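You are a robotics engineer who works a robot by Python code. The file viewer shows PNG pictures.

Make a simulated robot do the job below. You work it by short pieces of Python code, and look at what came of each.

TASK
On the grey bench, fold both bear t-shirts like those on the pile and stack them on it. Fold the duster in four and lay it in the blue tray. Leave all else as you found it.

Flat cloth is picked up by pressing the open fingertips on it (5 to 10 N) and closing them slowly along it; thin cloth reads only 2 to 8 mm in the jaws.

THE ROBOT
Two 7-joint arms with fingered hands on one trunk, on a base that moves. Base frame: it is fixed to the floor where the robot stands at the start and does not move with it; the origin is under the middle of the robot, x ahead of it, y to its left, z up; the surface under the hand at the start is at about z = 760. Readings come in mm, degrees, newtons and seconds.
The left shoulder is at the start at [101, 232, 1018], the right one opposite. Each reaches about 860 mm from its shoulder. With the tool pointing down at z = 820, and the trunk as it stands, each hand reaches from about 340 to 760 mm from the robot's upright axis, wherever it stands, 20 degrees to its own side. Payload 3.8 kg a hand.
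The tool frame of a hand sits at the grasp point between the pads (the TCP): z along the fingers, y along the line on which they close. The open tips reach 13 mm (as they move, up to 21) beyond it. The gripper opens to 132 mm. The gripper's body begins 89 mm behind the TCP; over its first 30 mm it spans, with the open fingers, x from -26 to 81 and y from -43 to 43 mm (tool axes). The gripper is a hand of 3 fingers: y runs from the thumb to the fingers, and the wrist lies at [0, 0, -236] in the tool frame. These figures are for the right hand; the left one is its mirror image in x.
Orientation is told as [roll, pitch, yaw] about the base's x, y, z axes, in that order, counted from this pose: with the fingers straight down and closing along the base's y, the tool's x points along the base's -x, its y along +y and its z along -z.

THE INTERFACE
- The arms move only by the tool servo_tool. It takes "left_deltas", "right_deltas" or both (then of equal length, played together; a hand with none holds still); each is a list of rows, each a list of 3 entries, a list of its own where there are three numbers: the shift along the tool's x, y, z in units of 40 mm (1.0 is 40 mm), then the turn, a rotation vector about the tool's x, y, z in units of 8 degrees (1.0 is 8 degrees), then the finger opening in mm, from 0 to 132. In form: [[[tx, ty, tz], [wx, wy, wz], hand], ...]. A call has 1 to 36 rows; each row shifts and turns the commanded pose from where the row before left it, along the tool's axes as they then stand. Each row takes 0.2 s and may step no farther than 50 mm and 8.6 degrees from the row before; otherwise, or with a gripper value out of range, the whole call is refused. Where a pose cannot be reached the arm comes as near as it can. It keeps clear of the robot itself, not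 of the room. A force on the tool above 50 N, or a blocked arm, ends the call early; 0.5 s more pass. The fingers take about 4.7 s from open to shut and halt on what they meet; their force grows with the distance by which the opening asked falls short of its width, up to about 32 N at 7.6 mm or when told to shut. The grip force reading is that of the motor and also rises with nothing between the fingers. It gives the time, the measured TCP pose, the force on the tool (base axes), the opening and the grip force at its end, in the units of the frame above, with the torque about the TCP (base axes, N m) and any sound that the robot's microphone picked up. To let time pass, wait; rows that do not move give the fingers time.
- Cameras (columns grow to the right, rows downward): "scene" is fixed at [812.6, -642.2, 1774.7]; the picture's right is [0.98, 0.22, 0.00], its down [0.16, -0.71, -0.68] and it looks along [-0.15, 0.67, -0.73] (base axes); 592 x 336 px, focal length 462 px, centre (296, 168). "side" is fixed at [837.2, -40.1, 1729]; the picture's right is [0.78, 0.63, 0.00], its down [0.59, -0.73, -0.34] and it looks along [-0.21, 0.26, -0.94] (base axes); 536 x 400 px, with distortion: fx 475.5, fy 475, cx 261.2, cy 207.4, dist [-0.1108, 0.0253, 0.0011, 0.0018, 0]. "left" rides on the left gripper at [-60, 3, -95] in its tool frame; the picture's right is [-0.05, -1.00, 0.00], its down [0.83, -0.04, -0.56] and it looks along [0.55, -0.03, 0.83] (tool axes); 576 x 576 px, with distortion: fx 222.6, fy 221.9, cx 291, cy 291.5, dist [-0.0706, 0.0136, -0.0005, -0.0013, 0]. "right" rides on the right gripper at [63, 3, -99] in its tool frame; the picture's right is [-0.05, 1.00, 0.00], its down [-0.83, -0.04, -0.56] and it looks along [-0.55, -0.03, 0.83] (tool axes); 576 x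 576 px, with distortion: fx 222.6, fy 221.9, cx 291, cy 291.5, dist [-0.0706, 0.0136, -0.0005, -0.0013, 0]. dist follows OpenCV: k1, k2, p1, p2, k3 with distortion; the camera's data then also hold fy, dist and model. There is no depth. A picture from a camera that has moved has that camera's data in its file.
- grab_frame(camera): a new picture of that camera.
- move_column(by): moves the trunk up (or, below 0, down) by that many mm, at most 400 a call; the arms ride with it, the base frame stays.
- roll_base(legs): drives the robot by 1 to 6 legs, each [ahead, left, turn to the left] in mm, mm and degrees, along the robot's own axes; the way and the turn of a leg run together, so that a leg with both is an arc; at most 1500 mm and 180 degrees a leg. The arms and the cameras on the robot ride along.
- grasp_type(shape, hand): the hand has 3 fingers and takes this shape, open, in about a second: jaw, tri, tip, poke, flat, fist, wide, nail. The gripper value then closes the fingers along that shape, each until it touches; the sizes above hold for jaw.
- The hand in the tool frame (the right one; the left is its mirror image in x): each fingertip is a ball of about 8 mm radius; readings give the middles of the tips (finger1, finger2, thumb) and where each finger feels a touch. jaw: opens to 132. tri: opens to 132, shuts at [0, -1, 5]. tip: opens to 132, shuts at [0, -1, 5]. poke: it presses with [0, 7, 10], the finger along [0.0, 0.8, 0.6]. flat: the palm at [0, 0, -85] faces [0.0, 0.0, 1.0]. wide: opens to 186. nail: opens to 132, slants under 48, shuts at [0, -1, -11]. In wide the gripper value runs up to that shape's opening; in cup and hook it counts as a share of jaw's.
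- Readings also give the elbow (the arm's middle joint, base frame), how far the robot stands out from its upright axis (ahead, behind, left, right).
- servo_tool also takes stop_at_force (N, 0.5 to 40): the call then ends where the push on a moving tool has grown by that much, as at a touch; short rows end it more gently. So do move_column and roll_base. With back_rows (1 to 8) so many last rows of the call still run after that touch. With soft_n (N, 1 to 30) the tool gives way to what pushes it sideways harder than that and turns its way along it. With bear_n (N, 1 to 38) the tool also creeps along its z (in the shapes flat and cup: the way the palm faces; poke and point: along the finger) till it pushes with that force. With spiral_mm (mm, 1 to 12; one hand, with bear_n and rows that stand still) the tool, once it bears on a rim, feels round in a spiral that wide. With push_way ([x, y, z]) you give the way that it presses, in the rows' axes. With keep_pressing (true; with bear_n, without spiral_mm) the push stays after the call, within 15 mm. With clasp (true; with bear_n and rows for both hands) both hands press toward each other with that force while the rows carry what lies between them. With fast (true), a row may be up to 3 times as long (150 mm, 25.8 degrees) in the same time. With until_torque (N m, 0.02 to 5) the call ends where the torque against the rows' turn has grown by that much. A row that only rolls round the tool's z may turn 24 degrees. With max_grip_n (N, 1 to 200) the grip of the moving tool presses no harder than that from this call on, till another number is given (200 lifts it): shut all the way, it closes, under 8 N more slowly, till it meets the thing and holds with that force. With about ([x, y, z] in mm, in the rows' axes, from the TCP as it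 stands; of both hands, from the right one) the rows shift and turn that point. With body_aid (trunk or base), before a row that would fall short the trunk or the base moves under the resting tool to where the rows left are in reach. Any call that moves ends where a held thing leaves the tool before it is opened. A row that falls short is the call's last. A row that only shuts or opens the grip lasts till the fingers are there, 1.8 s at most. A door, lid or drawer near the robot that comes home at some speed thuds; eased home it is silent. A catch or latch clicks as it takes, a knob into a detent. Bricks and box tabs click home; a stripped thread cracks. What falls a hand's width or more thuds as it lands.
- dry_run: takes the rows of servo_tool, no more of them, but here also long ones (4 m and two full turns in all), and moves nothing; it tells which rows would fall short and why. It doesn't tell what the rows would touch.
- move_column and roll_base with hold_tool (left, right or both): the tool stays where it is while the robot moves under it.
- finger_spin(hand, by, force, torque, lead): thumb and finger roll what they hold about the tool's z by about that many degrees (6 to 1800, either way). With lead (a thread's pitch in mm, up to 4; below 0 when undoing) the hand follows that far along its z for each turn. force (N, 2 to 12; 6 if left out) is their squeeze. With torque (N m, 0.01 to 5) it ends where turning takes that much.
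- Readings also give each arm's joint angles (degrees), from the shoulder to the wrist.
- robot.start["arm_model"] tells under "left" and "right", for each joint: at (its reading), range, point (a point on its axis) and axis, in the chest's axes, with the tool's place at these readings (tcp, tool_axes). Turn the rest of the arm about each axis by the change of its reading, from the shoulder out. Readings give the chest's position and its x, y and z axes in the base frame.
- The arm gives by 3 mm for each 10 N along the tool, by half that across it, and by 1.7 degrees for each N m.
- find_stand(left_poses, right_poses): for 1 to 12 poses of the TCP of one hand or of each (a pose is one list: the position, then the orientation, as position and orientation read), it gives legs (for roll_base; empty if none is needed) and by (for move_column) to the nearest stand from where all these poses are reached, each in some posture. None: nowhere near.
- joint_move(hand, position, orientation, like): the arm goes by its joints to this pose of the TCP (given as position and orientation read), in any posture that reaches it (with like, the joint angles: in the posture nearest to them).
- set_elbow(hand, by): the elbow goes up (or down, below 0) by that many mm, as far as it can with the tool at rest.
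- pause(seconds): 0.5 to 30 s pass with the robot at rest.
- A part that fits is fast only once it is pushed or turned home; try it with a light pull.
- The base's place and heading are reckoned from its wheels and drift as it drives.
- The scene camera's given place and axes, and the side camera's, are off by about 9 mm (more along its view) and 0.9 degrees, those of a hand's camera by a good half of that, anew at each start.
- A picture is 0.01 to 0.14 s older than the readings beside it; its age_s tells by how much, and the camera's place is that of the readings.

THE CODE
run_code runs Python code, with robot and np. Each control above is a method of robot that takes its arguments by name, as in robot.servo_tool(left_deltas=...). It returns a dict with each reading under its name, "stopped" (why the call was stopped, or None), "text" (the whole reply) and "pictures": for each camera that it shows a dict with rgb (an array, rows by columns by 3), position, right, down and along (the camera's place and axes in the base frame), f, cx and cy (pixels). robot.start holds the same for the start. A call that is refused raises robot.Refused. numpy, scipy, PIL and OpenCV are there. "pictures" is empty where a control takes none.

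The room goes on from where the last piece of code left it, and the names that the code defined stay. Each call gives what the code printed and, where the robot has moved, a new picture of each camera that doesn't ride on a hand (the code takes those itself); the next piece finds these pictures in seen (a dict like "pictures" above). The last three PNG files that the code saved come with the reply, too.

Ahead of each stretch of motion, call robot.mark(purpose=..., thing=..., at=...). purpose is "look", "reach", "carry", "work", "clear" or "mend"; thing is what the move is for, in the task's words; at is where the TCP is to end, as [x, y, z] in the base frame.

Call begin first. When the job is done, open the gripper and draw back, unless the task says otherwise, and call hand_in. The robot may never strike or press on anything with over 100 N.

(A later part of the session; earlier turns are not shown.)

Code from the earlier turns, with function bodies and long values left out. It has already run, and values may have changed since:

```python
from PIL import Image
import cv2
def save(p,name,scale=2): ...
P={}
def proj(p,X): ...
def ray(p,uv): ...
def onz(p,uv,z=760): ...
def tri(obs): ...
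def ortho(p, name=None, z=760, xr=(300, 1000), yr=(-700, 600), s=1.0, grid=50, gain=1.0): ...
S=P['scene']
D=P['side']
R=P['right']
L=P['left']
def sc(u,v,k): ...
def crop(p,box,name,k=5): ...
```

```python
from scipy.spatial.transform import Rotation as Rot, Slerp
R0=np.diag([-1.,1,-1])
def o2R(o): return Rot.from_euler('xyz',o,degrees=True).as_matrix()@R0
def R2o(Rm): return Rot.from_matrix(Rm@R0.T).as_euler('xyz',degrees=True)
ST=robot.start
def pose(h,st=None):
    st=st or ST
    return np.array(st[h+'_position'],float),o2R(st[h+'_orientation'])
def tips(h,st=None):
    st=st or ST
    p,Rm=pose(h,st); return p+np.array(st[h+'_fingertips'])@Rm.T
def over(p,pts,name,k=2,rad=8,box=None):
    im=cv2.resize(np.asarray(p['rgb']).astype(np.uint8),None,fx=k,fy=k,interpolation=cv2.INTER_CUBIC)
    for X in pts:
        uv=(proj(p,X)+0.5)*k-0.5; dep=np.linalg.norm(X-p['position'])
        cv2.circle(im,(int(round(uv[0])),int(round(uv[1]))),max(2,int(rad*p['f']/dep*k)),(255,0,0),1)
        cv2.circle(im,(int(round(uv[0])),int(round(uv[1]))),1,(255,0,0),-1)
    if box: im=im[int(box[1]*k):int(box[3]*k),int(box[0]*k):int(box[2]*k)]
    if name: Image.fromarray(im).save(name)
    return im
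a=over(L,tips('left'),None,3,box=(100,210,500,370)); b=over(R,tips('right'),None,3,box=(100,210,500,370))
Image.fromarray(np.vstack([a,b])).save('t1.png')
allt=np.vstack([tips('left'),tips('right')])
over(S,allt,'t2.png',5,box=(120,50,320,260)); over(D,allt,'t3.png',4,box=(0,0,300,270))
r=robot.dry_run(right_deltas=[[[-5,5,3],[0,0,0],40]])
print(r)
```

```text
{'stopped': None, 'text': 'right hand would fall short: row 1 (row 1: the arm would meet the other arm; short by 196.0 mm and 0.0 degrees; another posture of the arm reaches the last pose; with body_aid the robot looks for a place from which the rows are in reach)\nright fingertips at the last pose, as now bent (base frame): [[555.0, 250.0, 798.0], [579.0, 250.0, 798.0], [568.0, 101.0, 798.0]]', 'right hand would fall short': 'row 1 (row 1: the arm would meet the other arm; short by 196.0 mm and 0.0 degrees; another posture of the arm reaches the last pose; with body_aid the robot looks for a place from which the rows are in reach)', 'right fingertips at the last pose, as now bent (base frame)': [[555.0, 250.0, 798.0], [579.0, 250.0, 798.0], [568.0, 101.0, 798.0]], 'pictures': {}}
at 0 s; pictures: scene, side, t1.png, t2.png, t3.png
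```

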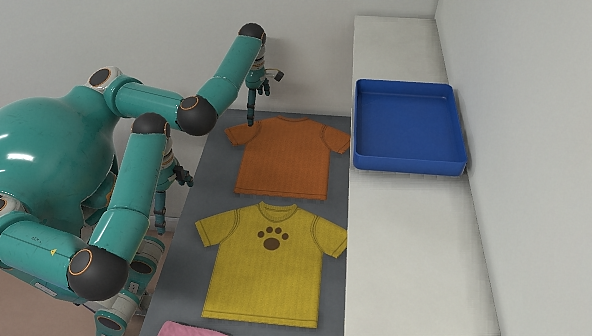

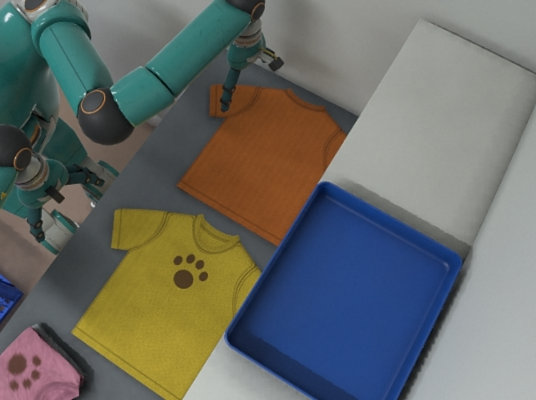

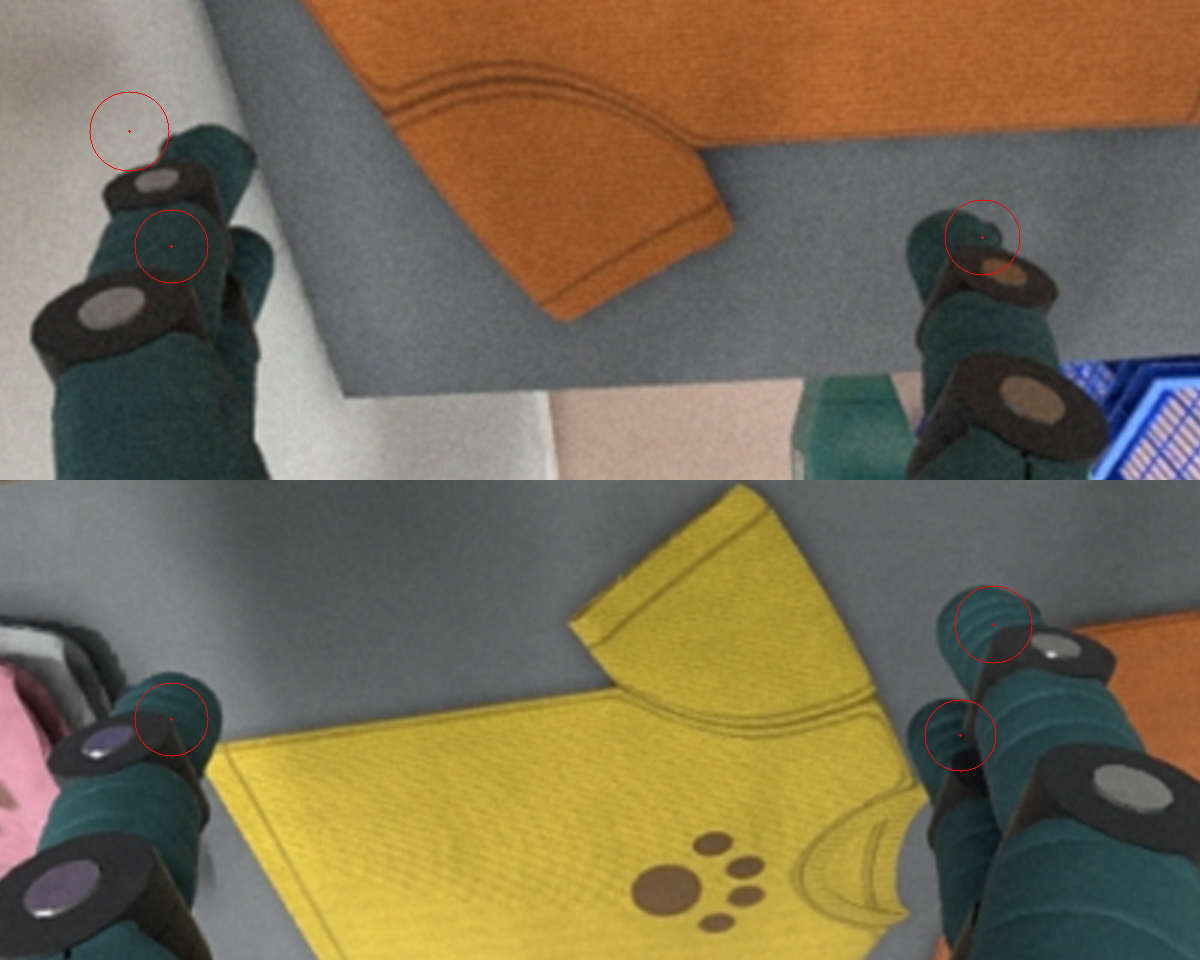

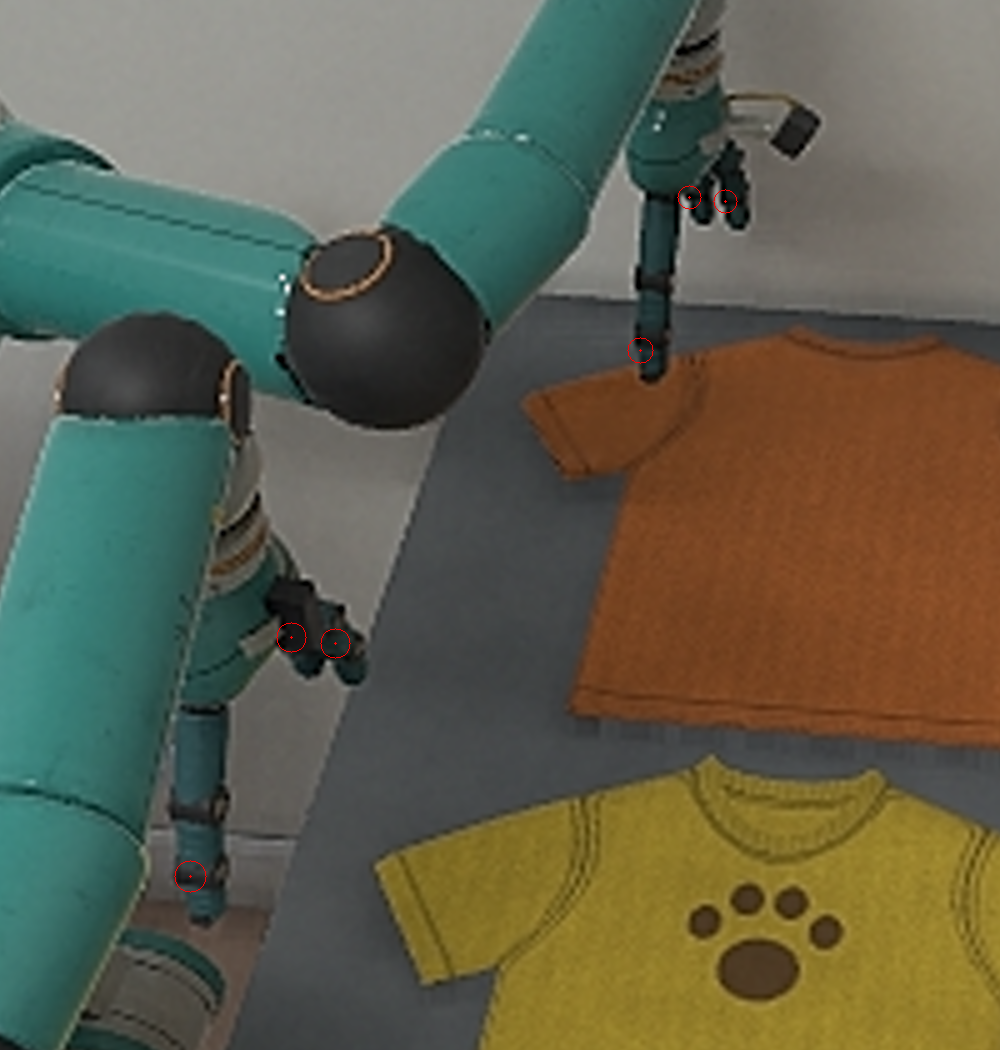

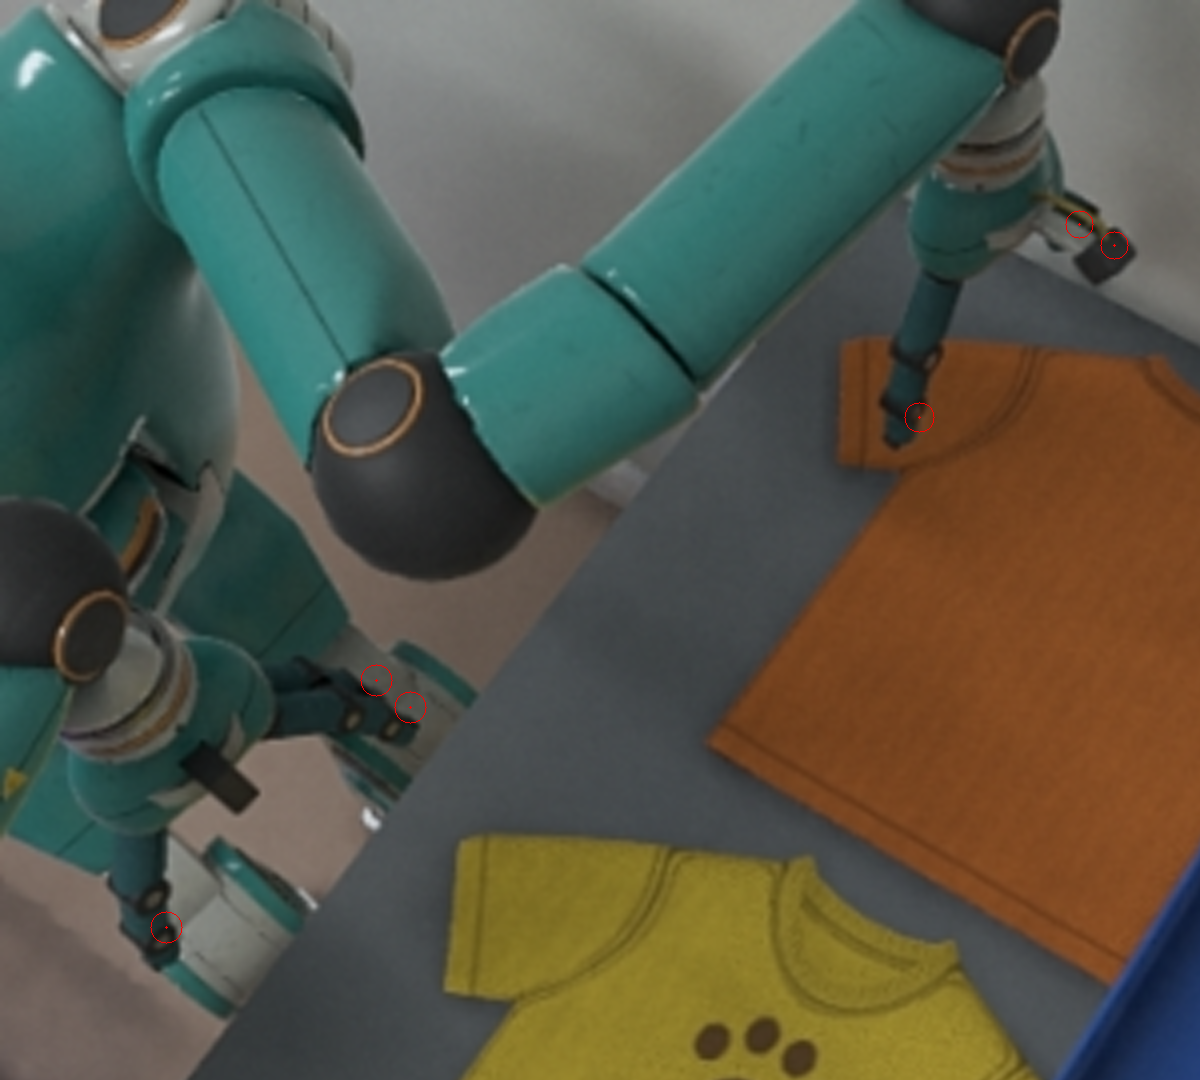

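```python
from scipy.optimize import least_squares
def corr(p,c):
    # c: 3 shift in camera axes (mm), 3 rotvec in camera axes (deg)
    A=np.stack([p['right'],p['down'],p['along']],1)
    U,_,Vt=np.linalg.svd(A);A=U@Vt
    q=dict(p); q['position']=p['position']+A@c[:3]
    B=A@Rot.from_rotvec(np.radians(c[3:6])).as_matrix()
    q['right'],q['down'],q['along']=B[:,0],B[:,1],B[:,2]; return q
kp={'scene':(2.5,dict(oSt=(561,322),oSl=(582,364),oHn=(585,481),oHf=(817,499),oCn=(697,289),oCf=(772,294),yCn=(655,503),yCf=(740,510),ySt=(487,553),ySl=(512,617),yHn=(503,793),yHf=(795,820),yP=(679,610),yFl=(842,645))),
'side':(2.5,dict(oSt=(526,213),oSl=(525,291),oHn=(442,464),oCn=(724,222),oCf=(811,265),yCn=(506,536),yCf=(597,588),ySt=(287,523),ySl=(278,621),yHn=(179,831),yP=(458,697))),
'left':(1.8,dict(oSt=(519,571),oSl=(621,518),oHn=(917,451),oCn=(318,331),oCf=(253,109),ySt=(1003,543))),
'right':(1.8,dict(ySt=(626,379),ySl=(521,463),yHn=(303,540),yHf=(405,720),yP=(579,624),yCf=(726,639),yFl=(568,725)))}
names=sorted({n for c in kp for n in kp[c][1]})
tl,tr=tips('left'),tips('right')
def cs(u,v,k,o): return sc(u,v,k)+np.array(o)
tipobs=[('left','left',0,(168.7,266.3)),('left','left',1,(177,299)),('left','left',2,(416.7,294)),
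('right','right',0,(429.3,262.3)),('right','right',1,(417.3,297.7)),('right','right',2,(157,290.3)),
('scene','left',2,cs(652,370,5,(120,50))),('scene','left',1,cs(702,212,5,(120,50))),('scene','left',0,cs(738,217,5,(120,50))),
('scene','right',2,cs(205,910,5,(120,50))),('scene','right',0,cs(307,663,5,(120,50))),('scene','right',1,cs(351,670,5,(120,50))),
('side','left',2,cs(896,435,4,(0,0))),('side','right',2,cs(160,953,4,(0,0))),('side','right',1,cs(403,731,4,(0,0)))]
cams=['scene','side','left','right']
x0=np.concatenate([np.zeros(24),np.zeros(6),[760.]]+[onz(P[[c for c in cams if n in kp[c][1]][0]],sc(*kp[[c for c in cams if n in kp[c][1]][0]][1][n],2.5))[:2] for n in names])
def res(x,verb=False):
    C={c:corr(P[c],x[6*i:6*i+6]) for i,c in enumerate(cams)}
    off={'left':x[24:27],'right':x[27:30]}
    for h in off: C[h]['position']=C[h]['position']+off[h]
    z=x[30]; r=[]
    for c in cams:
        k,d=kp[c]
        for n,uv in d.items():
            i=names.index(n); e=proj(C[c],[*x[31+2*i:33+2*i],z])-sc(*uv,k); r+=list(e/(0.6 if c in cams[:2] else 1.0))
            if verb: print(c,n,e.round(1))
    for c,h,i,uv in tipobs:
        e=proj(C[c],(tl if h=='left' else tr)[i]+off[h])-uv; r+=list(e/(1.0 if c in cams[:2] else 2.0))
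        if verb: print(c,h,i,e.round(1))
    for i in range(4):
        s=[7,7,14,.7,.7,.7] if i<2 else [4,4,9,.45,.45,.45]
        r+=list(x[6*i:6*i+6]/s)
    r+=list(x[24:30]/2.5); r.append((z-760)/4)
    return np.array(r)
sol=least_squares(res,x0); x=sol.x; res(x,True)
CAL={c:x[6*i:6*i+6].copy() for i,c in enumerate(cams)}
print({c:CAL[c].round(2) for c in cams},x[24:31].round(1))
KP={n:x[31+2*i:33+2*i].copy() for i,n in enumerate(names)}
print({n:v.round(1).tolist() for n,v in KP.items()})
```

```text
scene oSt [-0.   0.9]
scene oSl [0.7 0.5]
scene oHn [-0.2  0.1]
scene oHf [0. 0.]
scene oCn [ 1.3 -0.7]
scene oCf [-1.7 -0.9]
scene yCn [0.3 0.1]
scene yCf [-0.5 -0.5]
scene ySt [-0.3  1. ]
scene ySl [-0.   0.4]
scene yHn [ 0.3 -0.7]
scene yHf [-0.3  0.3]
scene yP [-0.2  0. ]
scene yFl [0.1 0.3]
side oSt [0.2 0.2]
side oSl [-1.  -0.6]
side oHn [-0.5  0.9]
side oCn [1.  0.2]
side oCf [-0.7  0.1]
side yCn [-0.2 -0.2]
side yCf [0.2 0.1]
side ySt [ 0.5 -0.2]
side ySl [ 0.1 -0.3]
side yHn [0.1 0. ]
side yP [0.1 0.1]
left oSt [-0.7  0.7]
left oSl [-0.4 -1. ]
left oHn [-1.6 -0.9]
left oCn [1.1 1.6]
left oCf [-0.2 -1.1]
left ySt [1.1 1.3]
right ySt [1.2 0.1]
right ySl [0.1 0.2]
right yHn [-1.4  0.1]
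right yHf [1.  0.5]
right yP [0.2 0.1]
right yCf [-0.6  0.4]
right yFl [ 0.4 -0.8]
left left 0 [-0.8 -0.5]
left left 1 [ 1.6 -0.4]
left left 2 [0.4 0.2]
right right 0 [-1.5 -1.2]
right right 1 [-0.1 -0.2]
right right 2 [0.4 0.4]
scene left 2 [ 0.3 -0.5]
scene left 1 [0.2 0.3]
scene left 0 [ 0.4 -0. ]
scene right 2 [ 0.  -1.2]
scene right 0 [ 0.2 -0.6]
scene right 1 [ 0.4 -0.6]
side left 2 [ 0.8 -0.9]
side right 2 [-0.3 -0.2]
side right 1 [-0.6 -0.1]
{'scene': array([-5.15, -2.89, 16.27,  0.38, -0.25, -0.11]), 'side': array([ 2.11, -2.76, -3.26,  0.23,  0.28,  0.49]), 'left': array([ -3.11,  -3.73, -16.77,   0.06,  -0.29,   0.39]), 'right': array([ 0.6 , -1.22, -1.59,  0.  ,  0.01, -0.35])} [-1.700e+00 -3.000e-01 -2.000e-01  2.500e+00 -5.000e-01 -1.000e+00
  7.627e+02]
{'oCf': [576.4, 534.4], 'oCn': [486.0, 523.6], 'oHf': [703.9, 195.3], 'oHn': [440.8, 163.2], 'oSl': [380.3, 345.1], 'oSt': [327.6, 412.1], 'yCf': [621.3, 162.2], 'yCn': [528.7, 149.6], 'yFl': [762.6, 12.2], 'yHf': [750.1, -178.6], 'yHn': [484.7, -209.6], 'yP': [590.3, 17.3], 'ySl': [425.4, -29.8], 'ySt': [370.2, 39.6]}
at 0 s; pictures: none, as the robot has not moved
```

```python
ANG=6.9
ca,sa=np.cos(np.radians(ANG)),np.sin(np.radians(ANG))
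RB=np.array([[ca,-sa,0],[sa,ca,0],[0,0,1]])   # bench -> base
def B(p): return RB@np.asarray(p,float)
def iB(p): return RB.T@np.asarray(p,float)
def toB(p):
    q=dict(p)
    for k in ['position','right','down','along']: q[k]=RB.T@p[k]
    return q
def fix(p,c): return toB(corr(p,CAL[c]))
def grab(c): return fix(robot.grab_frame(camera=c)['pictures'][c],c)
S,D,L,R=[fix(P[c],c) for c in cams]
S0,D0,L0,Rr0=S,D,L,R
ZT=762
for n,v in KP.items(): print(n,iB([*v,ZT]).round(1))
print('shelf front-left corner',tri([(S,sc(886,38,2.5)),(D,sc(1053,45,2.5))]))
print('tray corner FL rim',tri([(S,sc(895,200,2.5)),(D,sc(805,457,2.5))]))
print('tray corner FR rim',tri([(S,sc(887,385,2.5)),(D,sc(565,852,2.5))]))
print('tray corner BL rim',tri([(S,sc(1128,214,2.5)),(D,sc(1156,645,2.5))]))
print('pink paw',tri([(D,sc(43,909,2.5)),(R,sc(124,537,1.8))]))
ortho(S,'o1.png',z=ZT,xr=(300,900),yr=(-450,520),s=1.5);ortho(R,'o2.png',z=ZT,xr=(300,1050),yr=(-520,520),s=1.4)
a=ortho(S,None,z=1135,xr=(700,1050),yr=(-300,520),s=1.4);b=ortho(D,None,z=1135,xr=(700,1050),yr=(-300,520),s=1.4)
Image.fromarray(np.vstack([a,b])).save('o3.png')
```

```text
oCf [636.4 461.3 762. ]
oCn [545.4 461.4 762. ]
oHf [722.3 109.4 762. ]
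oHn [457.2 109.  762. ]
oSl [419.  296.9 762. ]
oSt [374.7 369.7 762. ]
yCf [636.3  86.4 762. ]
yCn [542.8  85.  762. ]
yFl [758.6 -79.5 762. ]
yHf [ 723.2 -267.4  762. ]
yHn [ 456.  -266.3  762. ]
yP [588.1 -53.8 762. ]
ySl [418.8 -80.7 762. ]
ySt [372.2  -5.1 762. ]
shelf front-left corner (array([ 762.45584899,  470.38791241, 1129.38998952]), [array([0.5, 0.2]), array([-0.6, -0.6])])
tray corner FL rim (array([ 770.4447908 ,  104.90543162, 1175.81317844]), [array([0., 0.]), array([-0., -0.])])
tray corner FR rim (array([ 769.46990186, -122.92413744, 1176.2466541 ]), [array([1.4, 0.4]), array([-1.7, -1.5])])
tray corner BL rim (array([ 967.62640392,  109.77307794, 1172.00184255]), [array([-0.3, -0. ]), array([0.4, 0.3])])
pink paw (array([ 411.4587918 , -370.20171493,  795.34704179]), [array([-0.7,  0.1]), array([1.3, 0.2])])
at 0 s; pictures: o1.png, o2.png, o3.png
```

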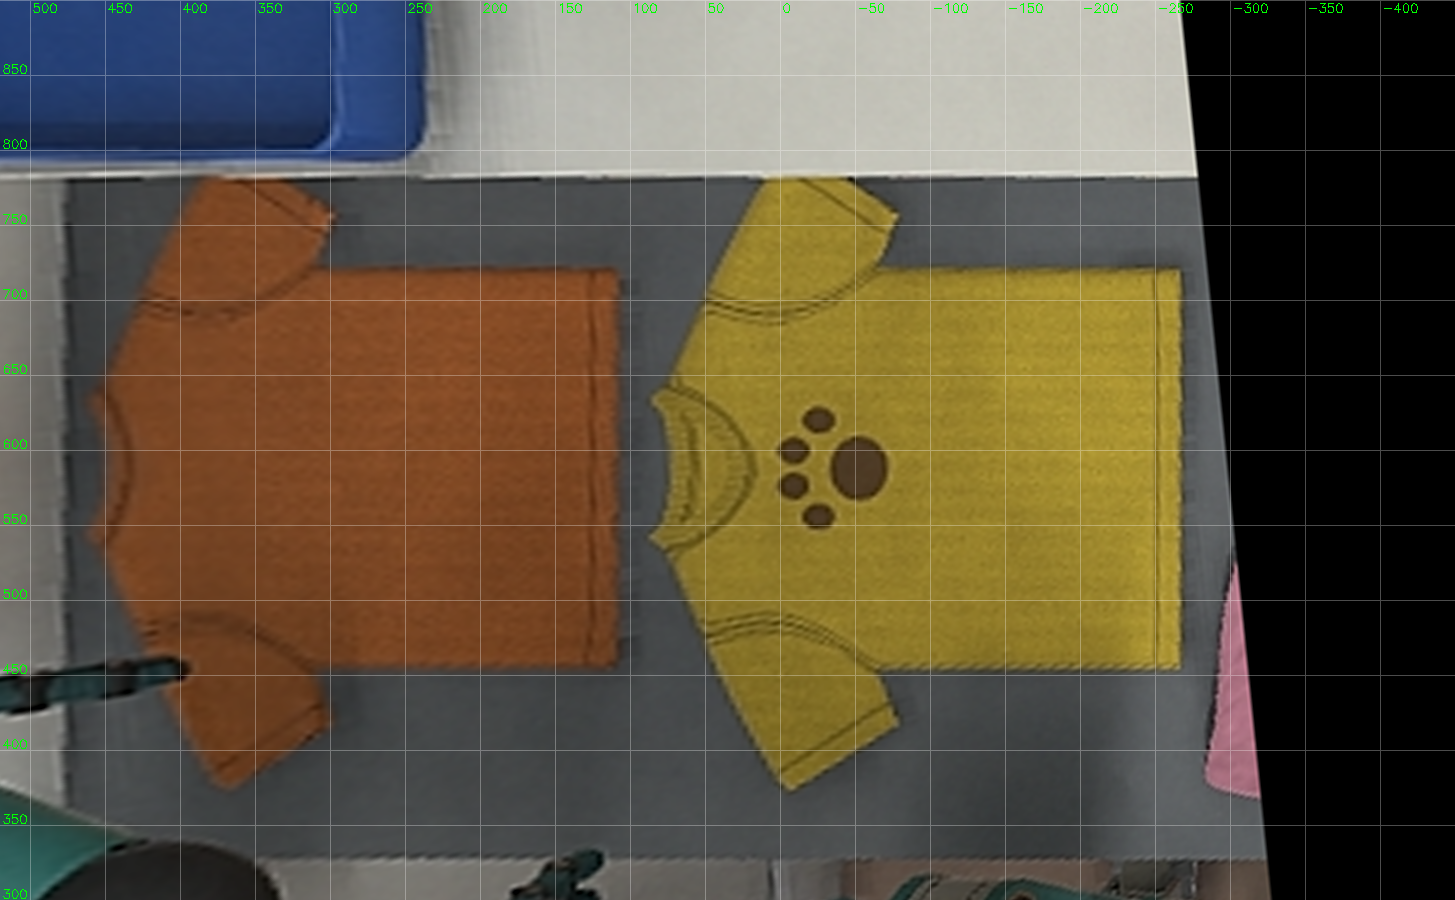

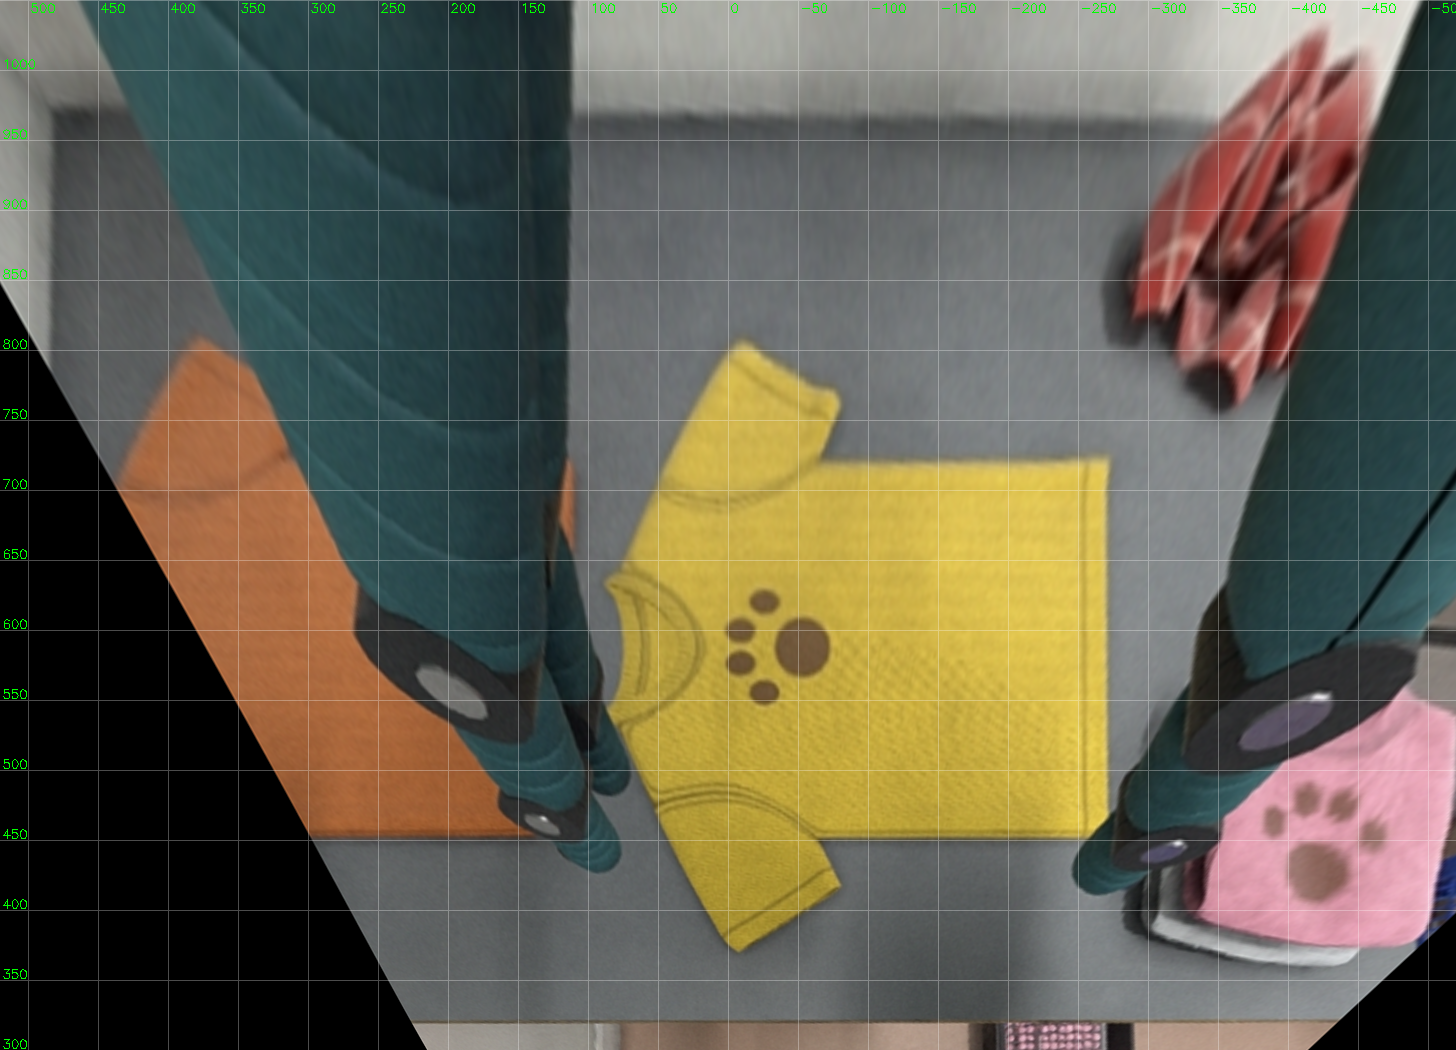

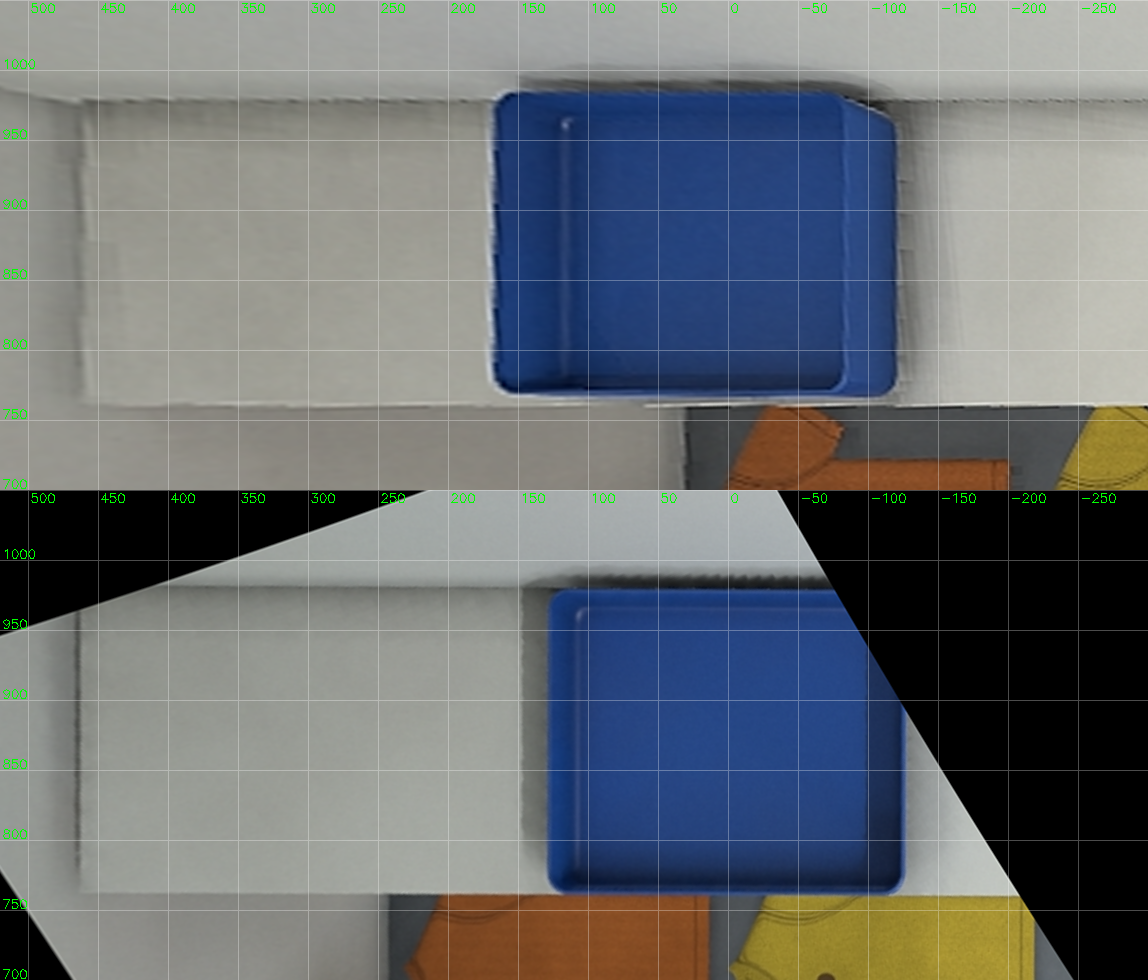

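```python
AM=robot.start['arm_model']
def chest(st=None):
    st=st or ST
    return np.array(st['chest position'],float),np.array(st['chest axes'],float).T
def rotm(a,t):
    K=np.array([[0,-a[2],a[1]],[a[2],0,-a[0]],[-a[1],a[0],0]]); return np.eye(3)+np.sin(t)*K+(1-np.cos(t))*K@K
AX={h:[np.array(a)/np.linalg.norm(a) for a in AM[h]['axis']] for h in AM}
PT={h:np.array(AM[h]['point']) for h in AM}
def fk(h,q,ch=None):
    m=AM[h]; Rm=np.eye(3);t=np.zeros(3);pts=[];axs=[]
    for i in range(7):
        pts.append(Rm@PT[h][i]+t); axs.append(Rm@AX[h][i])
        Ri=rotm(AX[h][i],np.radians(q[i]-m['at'][i])); ti=PT[h][i]-Ri@PT[h][i]
        t=Rm@ti+t; Rm=Rm@Ri
    p=Rm@np.array(m['tcp'])+t; T=Rm@np.array(m['tool_axes']).T
    c,C=ch or chest()
    # bench frame
    return RB.T@(C@p+c),RB.T@C@T,(np.array(pts)@C.T+c)@RB,np.array(axs)@C.T@RB
def bpose(h,st=None):
    p,Rm=pose(h,st); return RB.T@p,RB.T@Rm
for h in ['left','right']:
    p,T,pts,_=fk(h,ST[h+'_joint angles']); print(h,p.round(1),bpose(h)[0].round(1),np.abs(T-bpose(h)[1]).max()); print(pts.round(0))
def ik(h,p,T,q0,ch=None,qref=None,wr=0.0):
    q=np.array(q0,float); rg=np.array(AM[h]['range'])
    for it in range(150):
        pp,TT,pts,axs=fk(h,q,ch)
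        e=np.concatenate([p-pp,200*Rot.from_matrix(T@TT.T).as_rotvec()])
        J=np.vstack([np.cross(axs,pp-pts).T,200*axs.T])*np.pi/180
        Jp=J.T@np.linalg.inv(J@J.T+0.05*np.eye(6))
        dq=Jp@e
        if qref is not None and it<100: dq+=(np.eye(7)-Jp@J)@(0.1*(np.array(qref)-q))
        n=np.abs(dq).max()
        if n>10: dq*=10/n
        q=np.clip(q+dq,rg[:,0]+1,rg[:,1]-1)
        if n<0.01: break
    pp,TT,pts,axs=fk(h,q,ch)
    return q,np.linalg.norm(p-pp),np.degrees(Rot.from_matrix(T@TT.T).magnitude()),pts
def ori(yaw,lean=(0,0)):
    # bench frame; lean=(a,b): wrist leans toward +u by a deg and toward +v by b deg
    a,b=np.radians(lean); rv=np.array([-b,a,0.])
    return Rot.from_rotvec(rv).as_matrix()@Rot.from_euler('z',yaw,degrees=True).as_matrix()@R0
def rows_from(p0,T0,path):
    rows=[];p,T=p0,T0
    for pp,TT,g in path:
        rows.append([list(map(float,T.T@(pp-p)/40)),list(map(float,np.degrees(Rot.from_matrix(T.T@TT).as_rotvec())/8)),float(g)])
        p,T=pp,TT
    return rows
def dry(Lp=None,Rp=None):
    kw={}
    for h,pa in (('left',Lp),('right',Rp)):
        if pa: kw[h+'_deltas']=rows_from(*bpose(h),[(np.array(a,float),b,c) for a,b,c in pa])
    r=robot.dry_run(**kw); return '\n'.join(l for l in r['text'].split('\n') if 'fingertips' not in l)
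print(dry(Lp=[((470,30,800),ori(0),40)]))
print(dry(Lp=[((708,30,800),ori(0),40)]))
print(dry(Lp=[((708,30,800),ori(0,(-20,0)),40)]))
print(dry(Lp=[((470,30,800),ori(0),40)],Rp=[((708,30,800),ori(0,(-20,0)),40)]))
print(dry(Lp=[((708,30,800),ori(0,(-15,0)),40)],Rp=[((470,30,800),ori(0,(0,0)),40)]))
```

```text
left [495.8 352.8 883.3] [495.7 352.6 883.2] 0.0015092265779653715
[[  92.  164.  997.]
 [ 128.  219. 1018.]
 [ 208.  166. 1034.]
 [ 409.   68. 1076.]
 [ 455.  155. 1095.]
 [ 494.  352. 1120.]
 [ 495.  352. 1065.]]
right [362.7 -70.3 920.6] [362.7 -70.2 920.8] 0.0009839731166603055
[[  50. -181.  997.]
 [  73. -244. 1016.]
 [ 155. -288. 1039.]
 [ 360. -366. 1103.]
 [ 379. -271. 1128.]
 [ 362.  -72. 1157.]
 [ 362.  -71. 1102.]]
left hand would fall short: row 1 (row 1: the arm would meet the other arm; short by 128.0 mm and 3.0 degrees; another posture of the arm reaches the last pose; with body_aid the robot looks for a place from which the rows are in reach)
every row is in reach
left hand would fall short: row 1 (row 1: the arm would meet the other arm; short by 148.0 mm and 8.0 degrees; another posture of the arm reaches the last pose; with body_aid the robot looks for a place from which the rows are in reach)
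left hand would fall short: row 1 (row 1: joint 1, 2 at its end (1 is at the shoulder); short by 78.0 mm and 2.0 degrees; another posture of the arm reaches the last pose; with body_aid the robot looks for a place from which the rows are in reach)
left hand would fall short: row 1 (row 1: the arm would meet the other arm; short by 110.0 mm and 4.0 degrees; another posture of the arm reaches the last pose; with body_aid the robot looks for a place from which the rows are in reach)
at 0 s; pictures: scene, side
```

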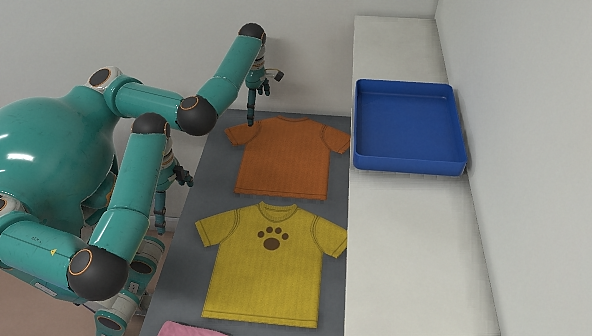

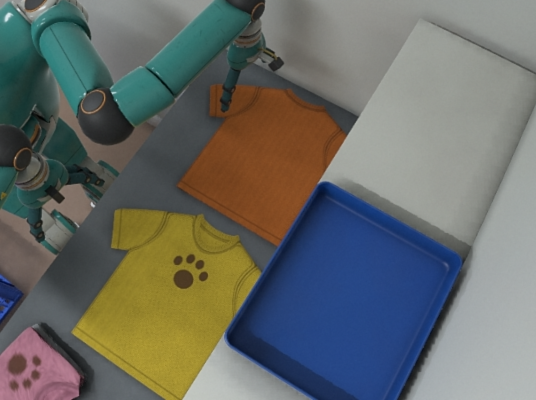

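```python
np.set_printoptions(suppress=True,linewidth=160)
qL=np.array(ST['left_joint angles']);qR=np.array(ST['right_joint angles'])
qref=np.array([115,40,-65,90,105,-95,0.])
for h,pts_ in (('left',[((514,33,850),0),((514,33,775),0),((400,33,1060),-25),((400,33,1060),-40),((640,33,785),0),((640,33,785),20)]),('right',[((514,-245,850),0),((514,-245,775),0),((400,-245,1060),-25),((400,-245,1060),-40),((640,-245,785),0),((640,-245,785),20)])):
    for p,l in pts_:
        q,e,ea,pts=ik(h,np.array(p,float),ori(-90,(l,0)),qref,qref=qref); print(h,p,l,q.round(0),round(e,1),round(ea,1),'elbow',pts[3].round(0))
q1=ik('left',np.array([514,40,860.]),ori(-90),qref,qref=qref)[0]
for t in np.linspace(0,1,11):
    p,T,pts,_=fk('left',qL+(q1-qL)*t); print(round(t,1),p.round(0),T[:,2].round(2),T[:,1].round(2),'el',pts[3].round(0),'wr',pts[5].round(0))
```

```text
left (514, 33, 850) 0 [120.  57. -69. 103.  98. -96.  80.] 0.1 0.0 elbow [ 435.  319. 1052.]
left (514, 33, 775) 0 [110.  55. -69. 104.  89. -92.  81.] 0.1 0.0 elbow [ 437.  322. 1002.]
left (400, 33, 1060) -25 [ 152.   60.  -63.  121.  111. -107.  104.] 0.1 0.1 elbow [ 377.  313. 1203.]
left (400, 33, 1060) -40 [ 151.   57.  -60.  131.  100. -112.  113.] 0.2 0.1 elbow [ 383.  297. 1202.]
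left (640, 33, 785) 0 [116.  46. -73.  69.  90. -91.  56.] 0.0 0.0 elbow [ 450.  264. 1015.]
left (640, 33, 785) 20 [ 120.   27.  -74.   23.   99. -107.   31.] 0.5 0.2 elbow [ 446.  155. 1009.]
right (514, -245, 850) 0 [115.  67. -67.  99.  97. -97.  52.] 0.1 0.0 elbow [ 311. -461. 1048.]
right (514, -245, 775) 0 [107.  65. -68. 101.  91. -90.  53.] 0.1 0.0 elbow [ 311. -464. 1011.]
right (400, -245, 1060) -25 [ 137.   84.  -50.  124.  109. -106.   70.] 0.1 0.0 elbow [ 224. -501. 1140.]
right (400, -245, 1060) -40 [ 132.   89.  -43.  137.  100. -100.   74.] 0.1 0.0 elbow [ 202. -518. 1129.]
right (640, -245, 785) 0 [116.  47. -73.  60.  90. -91.  31.] 0.0 0.0 elbow [ 370. -373. 1016.]
right (640, -245, 785) 20 [ 122.   22.  -79.    6.   95. -107.    3.] 14.3 2.9 elbow [ 396. -231. 1012.]
0.0 [496. 353. 883.] [ 0.01  0.   -1.  ] [0.11 0.99 0.  ] el [ 409.   68. 1076.] wr [ 494.  352. 1120.]
0.1 [565. 415. 993.] [ 0.45  0.19 -0.87] [-0.1   0.98  0.16] el [ 421.   96. 1083.] wr [ 458.  369. 1199.]
0.2 [ 596.  446. 1141.] [ 0.76  0.36 -0.54] [-0.26  0.93  0.26] el [ 429.  123. 1089.] wr [ 417.  361. 1269.]
0.3 [ 594.  420. 1293.] [ 0.91  0.39 -0.14] [-0.33  0.88  0.35] el [ 435.  148. 1092.] wr [ 379.  327. 1325.]
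0.4 [ 578.  330. 1406.] [0.95 0.24 0.19] [-0.3   0.82  0.49] el [ 440.  172. 1093.] wr [ 353.  274. 1361.]
0.5 [ 567.  198. 1449.] [ 0.95 -0.04  0.32] [-0.2   0.7   0.69] el [ 443.  196. 1092.] wr [ 343.  208. 1374.]
0.6 [ 572.   64. 1408.] [ 0.93 -0.32  0.19] [-0.01  0.49  0.87] el [ 444.  220. 1089.] wr [ 353.  140. 1362.]
0.7 [ 587.  -31. 1293.] [ 0.87 -0.47 -0.14] [0.26 0.21 0.94] el [ 444.  244. 1083.] wr [ 381.   80. 1325.]
0.8 [ 593.  -63. 1136.] [ 0.72 -0.43 -0.55] [ 0.59 -0.04  0.81] el [ 443.  269. 1076.] wr [ 423.   39. 1265.]
0.9 [571. -31. 980.] [ 0.42 -0.23 -0.88] [ 0.88 -0.13  0.46] el [ 439.  296. 1067.] wr [ 470.   24. 1187.]
1.0 [514.  40. 860.] [-0. -0. -1.] [ 1. -0. -0.] el [ 432.  325. 1058.] wr [ 514.   40. 1096.]
at 0 s; pictures: none, as the robot has not moved
```

```python
from scipy.interpolate import PchipInterpolator
def spline(p0,T0,g0,wps,step=35,dang=7.0,n=None,ease=True):
    """wps: list of (p,T,g). smooth path through them; returns list of (p,T,g)"""
    Ps=np.array([p0]+[np.array(w[0],float) for w in wps]); Ts=[T0]+[w[1] for w in wps]; Gs=np.array([g0]+[w[2] for w in wps],float)
    seg=[max(np.linalg.norm(Ps[i+1]-Ps[i])/step,np.degrees(Rot.from_matrix(Ts[i].T@Ts[i+1]).magnitude())/dang,1e-3) for i in range(len(wps))]
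    s=np.concatenate([[0],np.cumsum(seg)])
    return sample(s,Ps,Ts,Gs,n or int(np.ceil(s[-1]*1.15))+1,ease)
def sample(s,Ps,Ts,Gs,n,ease=True):
    f=PchipInterpolator(s,Ps) if len(s)>2 else (lambda t:Ps[0]+(Ps[1]-Ps[0])*t/s[-1])
    sl=Slerp(s,Rot.from_matrix(np.array(Ts)))
    w=np.ones(n)
    if ease and n>=4: w[0]=w[-1]=0.5
    ts=np.minimum(np.cumsum(w)/w.sum()*s[-1],s[-1])
    return [(np.array(f(t)),sl(t).as_matrix(),float(np.interp(t,s,Gs))) for t in ts]
pl,Tl=bpose('left');pr,Tr=bpose('right')
for wps in ([((514,33,830),ori(-90),40)],
            [((720,150,830),ori(-40,(-15,0)),80),((514,33,830),ori(-90),40)],
            [((750,150,830),ori(-40,(-20,0)),80),((700,30,830),ori(-60,(-10,0)),60),((514,33,830),ori(-90),40)],
            [((720,100,810),ori(-40,(0,0)),80),((680,0,810),ori(-60,(0,10)),60),((514,33,830),ori(-90),40)],
            [((680,100,900),ori(-40,(-30,30)),80),((514,33,830),ori(-90),40)],
            ):
    a=spline(pl,Tl,132,wps); b=spline(pr,Tr,132,[((514,-245,830),ori(-90),40)],n=len(a))
    print(len(a),dry(a,b)[:400]);print()
print(robot.find_stand(left_poses=[[*B((514,33,800)),*R2o(RB@ori(-90))]]))
```

```text
15 left hand would fall short: row 15 (row 15: joint 1, 2, 3 at its end (1 is at the shoulder); short by 5.0 mm and 1.0 degrees; another posture of the arm reaches the last pose; with body_aid the robot looks for a place from which the rows are in reach)

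20 left hand would fall short: row 20 (row 20: joint 1, 2, 3 at its end (1 is at the shoulder); short by 4.0 mm and 0.0 degrees; another posture of the arm reaches the last pose; with body_aid the robot looks for a place from which the rows are in reach)

23 every row is in reach

22 left hand would fall short: row 22 (row 22: joint 1, 2, 3 at its end (1 is at the shoulder); short by 5.0 mm and 1.0 degrees; another posture of the arm reaches the last pose; with body_aid the robot looks for a place from which the rows are in reach)

22 left hand would fall short: row 22 (row 22: joint 1, 2, 3 at its end (1 is at the shoulder); short by 4.0 mm and 1.0 degrees; another posture of the arm reaches the last pose; with body_aid the robot looks for a place from which the rows are in reach)

{'stopped': None, 'text': 'legs: []\nby: 0.0', 'legs': [], 'by': 0.0, 'pictures': {}}
at 0 s; pictures: scene, side
```

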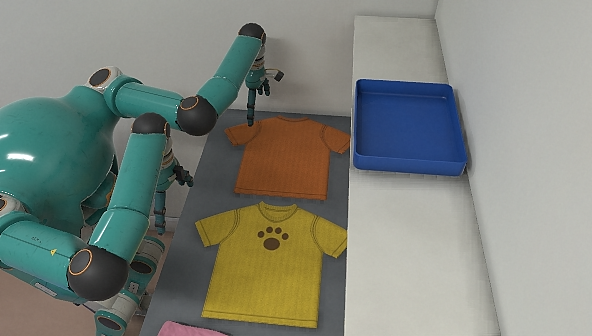

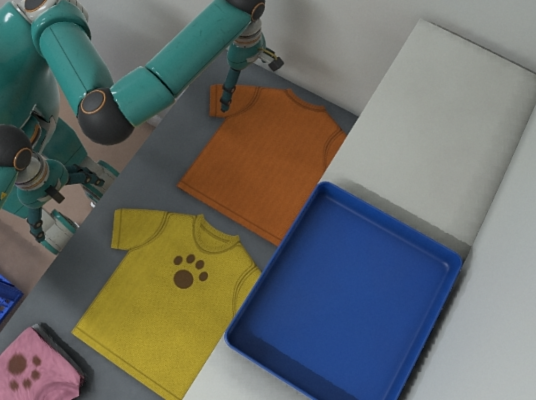

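```python
def test(wps,extra=True):
    a=spline(pl,Tl,132,wps,step=40); b=spline(pr,Tr,132,[((514,-245,830),ori(-90),40)],n=len(a))
    n=len(a)
    for u,z,l in ((514,775,0),(480,920,-10),(400,1060,-25),(520,920,-10),(640,785,0)):
        a.append((np.array([u,33,z]),ori(-90,(l,0)),0)); b.append((np.array([u,-245,z]),ori(-90,(l,0)),0))
    print(n,dry(a,b)[:300]);print()
test([((750,150,830),ori(-40,(-20,0)),80),((700,30,830),ori(-60,(-10,0)),60),((514,33,830),ori(-90),40)])
test([((740,200,830),ori(-30,(-20,0)),80),((720,100,830),ori(-60,(-20,0)),60),((514,33,830),ori(-90),40)])
test([((720,200,830),ori(-30,(-20,0)),80),((700,80,830),ori(-60,(-20,0)),60),((514,33,830),ori(-90),40)])
test([((740,230,820),ori(-30,(-15,0)),80),((740,120,820),ori(-60,(-15,0)),60),((514,33,830),ori(-90),40)])
test([((750,200,830),ori(-40,(-20,0)),80),((740,60,830),ori(-60,(-20,0)),60),((514,33,830),ori(-90),40)])
test([((700,150,830),ori(-40,(-20,0)),80),((680,30,830),ori(-60,(-20,10)),60),((514,33,830),ori(-90),40)])
```

```text
20 left hand would fall short: row 20, 21, 22, 23, 24, 25 (row 20: joint 1, 2, 3 at its end (1 is at the shoulder); short by 5.0 mm and 1.0 degrees; another posture of the arm reaches the last pose; with body_aid the robot looks for a place from which the rows are in reach)

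21 left hand would fall short: row 21, 22, 23, 24, 25, 26 (row 21: joint 1, 2, 3 at its end (1 is at the shoulder); short by 5.0 mm and 1.0 degrees; another posture of the arm reaches the last pose; with body_aid the robot looks for a place from which the rows are in reach)

20 left hand would fall short: row 21, 22, 23, 24, 25 (row 21: joint 1, 2, 3 at its end (1 is at the shoulder); short by 56.0 mm and 0.0 degrees; another posture of the arm reaches the last pose; with body_aid the robot looks for a place from which the rows are in reach)

21 left hand would fall short: row 21, 22, 23, 24, 25, 26 (row 21: joint 1, 2, 3 at its end (1 is at the shoulder); short by 4.0 mm and 0.0 degrees; another posture of the arm reaches the last pose; with body_aid the robot looks for a place from which the rows are in reach)

21 left hand would fall short: row 22, 23, 24, 25, 26 (row 22: joint 1, 2, 3 at its end (1 is at the shoulder); short by 56.0 mm and 0.0 degrees; another posture of the arm reaches the last pose; with body_aid the robot looks for a place from which the rows are in reach)

20 left hand would fall short: row 20, 21, 22, 23, 24, 25 (row 20: joint 1, 2, 3 at its end (1 is at the shoulder); short by 4.0 mm and 1.0 degrees; another posture of the arm reaches the last pose; with body_aid the robot looks for a place from which the rows are in reach)
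at 0 s; pictures: scene, side
```

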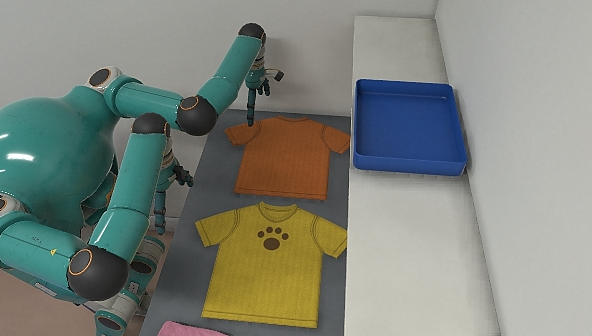

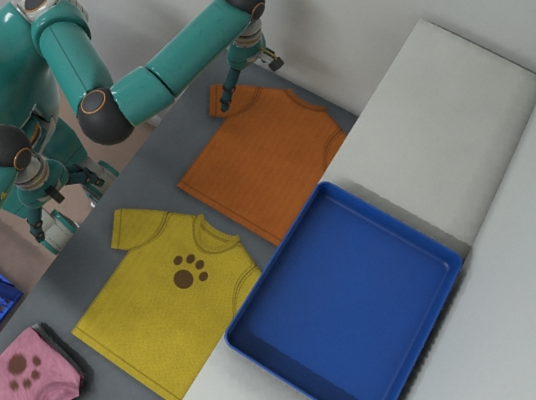

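```python
def clear(h,q,g=132):
    p,T,pts,_=fk(h,q)
    sgn=-1 if h=='left' else 1
    balls=[(pts[3],62),(pts[5],52),((pts[3]+pts[5])/2,52),(pts[6],45),(p+T@[0,0,-110],45),(p+T@[63*sgn,0,-99],25),(p+T@[0,g/2+8,4],12),(p+T@[0,-g/2-8,4],12),(p+T@[0,g/2+8,-40],14),(p+T@[0,-g/2-8,-40],14)]
    wall=min(477-c[1]-r for c,r in balls)
    def box(c,lo,hi): return np.linalg.norm(np.maximum(0,np.maximum(np.array(lo)-c,c-np.array(hi))))
    bench=min(box(c,(325,-480,730),(980,480,762))-r for c,r in balls)
    shelf=min(min(box(c,(762,-600,1105),(980,480,1130)),box(c,(766,-125,1130),(975,112,1176)))-r for c,r in balls)
    return wall,bench,shelf
def seg(h,qa,qb,g=132,verb=False):
    pa=fk(h,qa)[0];pb=fk(h,qb)[0];dev=0;cl=np.full(3,1e9);zmin=1e9
    for t in np.linspace(0,1,15):
        q=qa+(qb-qa)*t;p=fk(h,q)[0]; s_=np.clip((p-pa)@(pb-pa)/((pb-pa)@(pb-pa)),0,1)
        dev=max(dev,np.linalg.norm(p-pa-s_*(pb-pa))); cl=np.minimum(cl,clear(h,q,g)); zmin=min(zmin,p[2])
        if verb: print(round(t,2),p.round(0),fk(h,q)[2][3].round(0),np.round(clear(h,q,g)))
    return round(dev),cl.round(0),round(zmin)
qend=ik('left',np.array([514,33,840.]),ori(-90),qref,qref=qref)[0]
print(qend.round(0),clear('left',qL))
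for pm,ln,yw in (((740,150,880),-35,-45),((720,120,900),-40,-45),((760,120,880),-30,-45),((740,60,900),-35,-60),((700,100,950),-45,-60),((740,100,980),-50,-60)):
    qr_=np.array([95,12,0,65,0,-100,30.])
    qm,e,ea,pts=ik('left',np.array(pm,float),ori(yw,(ln,0)),qr_,qref=qr_)
    print(pm,ln,qm.round(0),round(e,1),pts[3].round(0),seg('left',qL,qm),seg('left',qm,qend))
```

```text
[118.  57. -69. 103.  97. -95.  80.] (np.float64(36.82806257466052), np.float64(104.95135776212214), np.float64(213.11415807550702))
(740, 150, 880) -35 [  89.   15.   17.   88.   -6. -109.   50.] 0.0 [408. 178. 849.] (179, array([-5., 25., 26.]), 880) (179, array([95., 25., 41.]), 840)
(720, 120, 900) -40 [  88.   11.   14.   96.   -9. -110.   52.] 0.0 [398. 158. 838.] (177, array([-3., 14., 45.]), 883) (175, array([95., 14., 50.]), 840)
(760, 120, 880) -30 [  96.   15.   15.   74.   -5. -108.   53.] 0.0 [423. 165. 885.] (193, array([ 5., 61., -3.]), 880) (171, array([95., 61., 27.]), 840)
(740, 60, 900) -35 [  96.   12.    7.   80.   -6. -109.   46.] 0.0 [415. 143. 878.] (208, array([ 7., 54.,  5.]), 883) (141, array([95., 54., 41.]), 840)
(700, 100, 950) -45 [  91.   12.    9.  101.   -9. -114.   40.] 2.3 [405. 155. 852.] (183, array([-3., 28., 25.]), 883) (156, array([95., 28., 42.]), 840)
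(740, 100, 980) -50 [  94.   15.    8.   94.   -7. -107.   42.] 0.0 [419. 164. 876.] (198, array([-10.,  52.,  -7.]), 883) (151, array([95., 52., 12.]), 840)
at 0 s; pictures: none, as the robot has not moved
```

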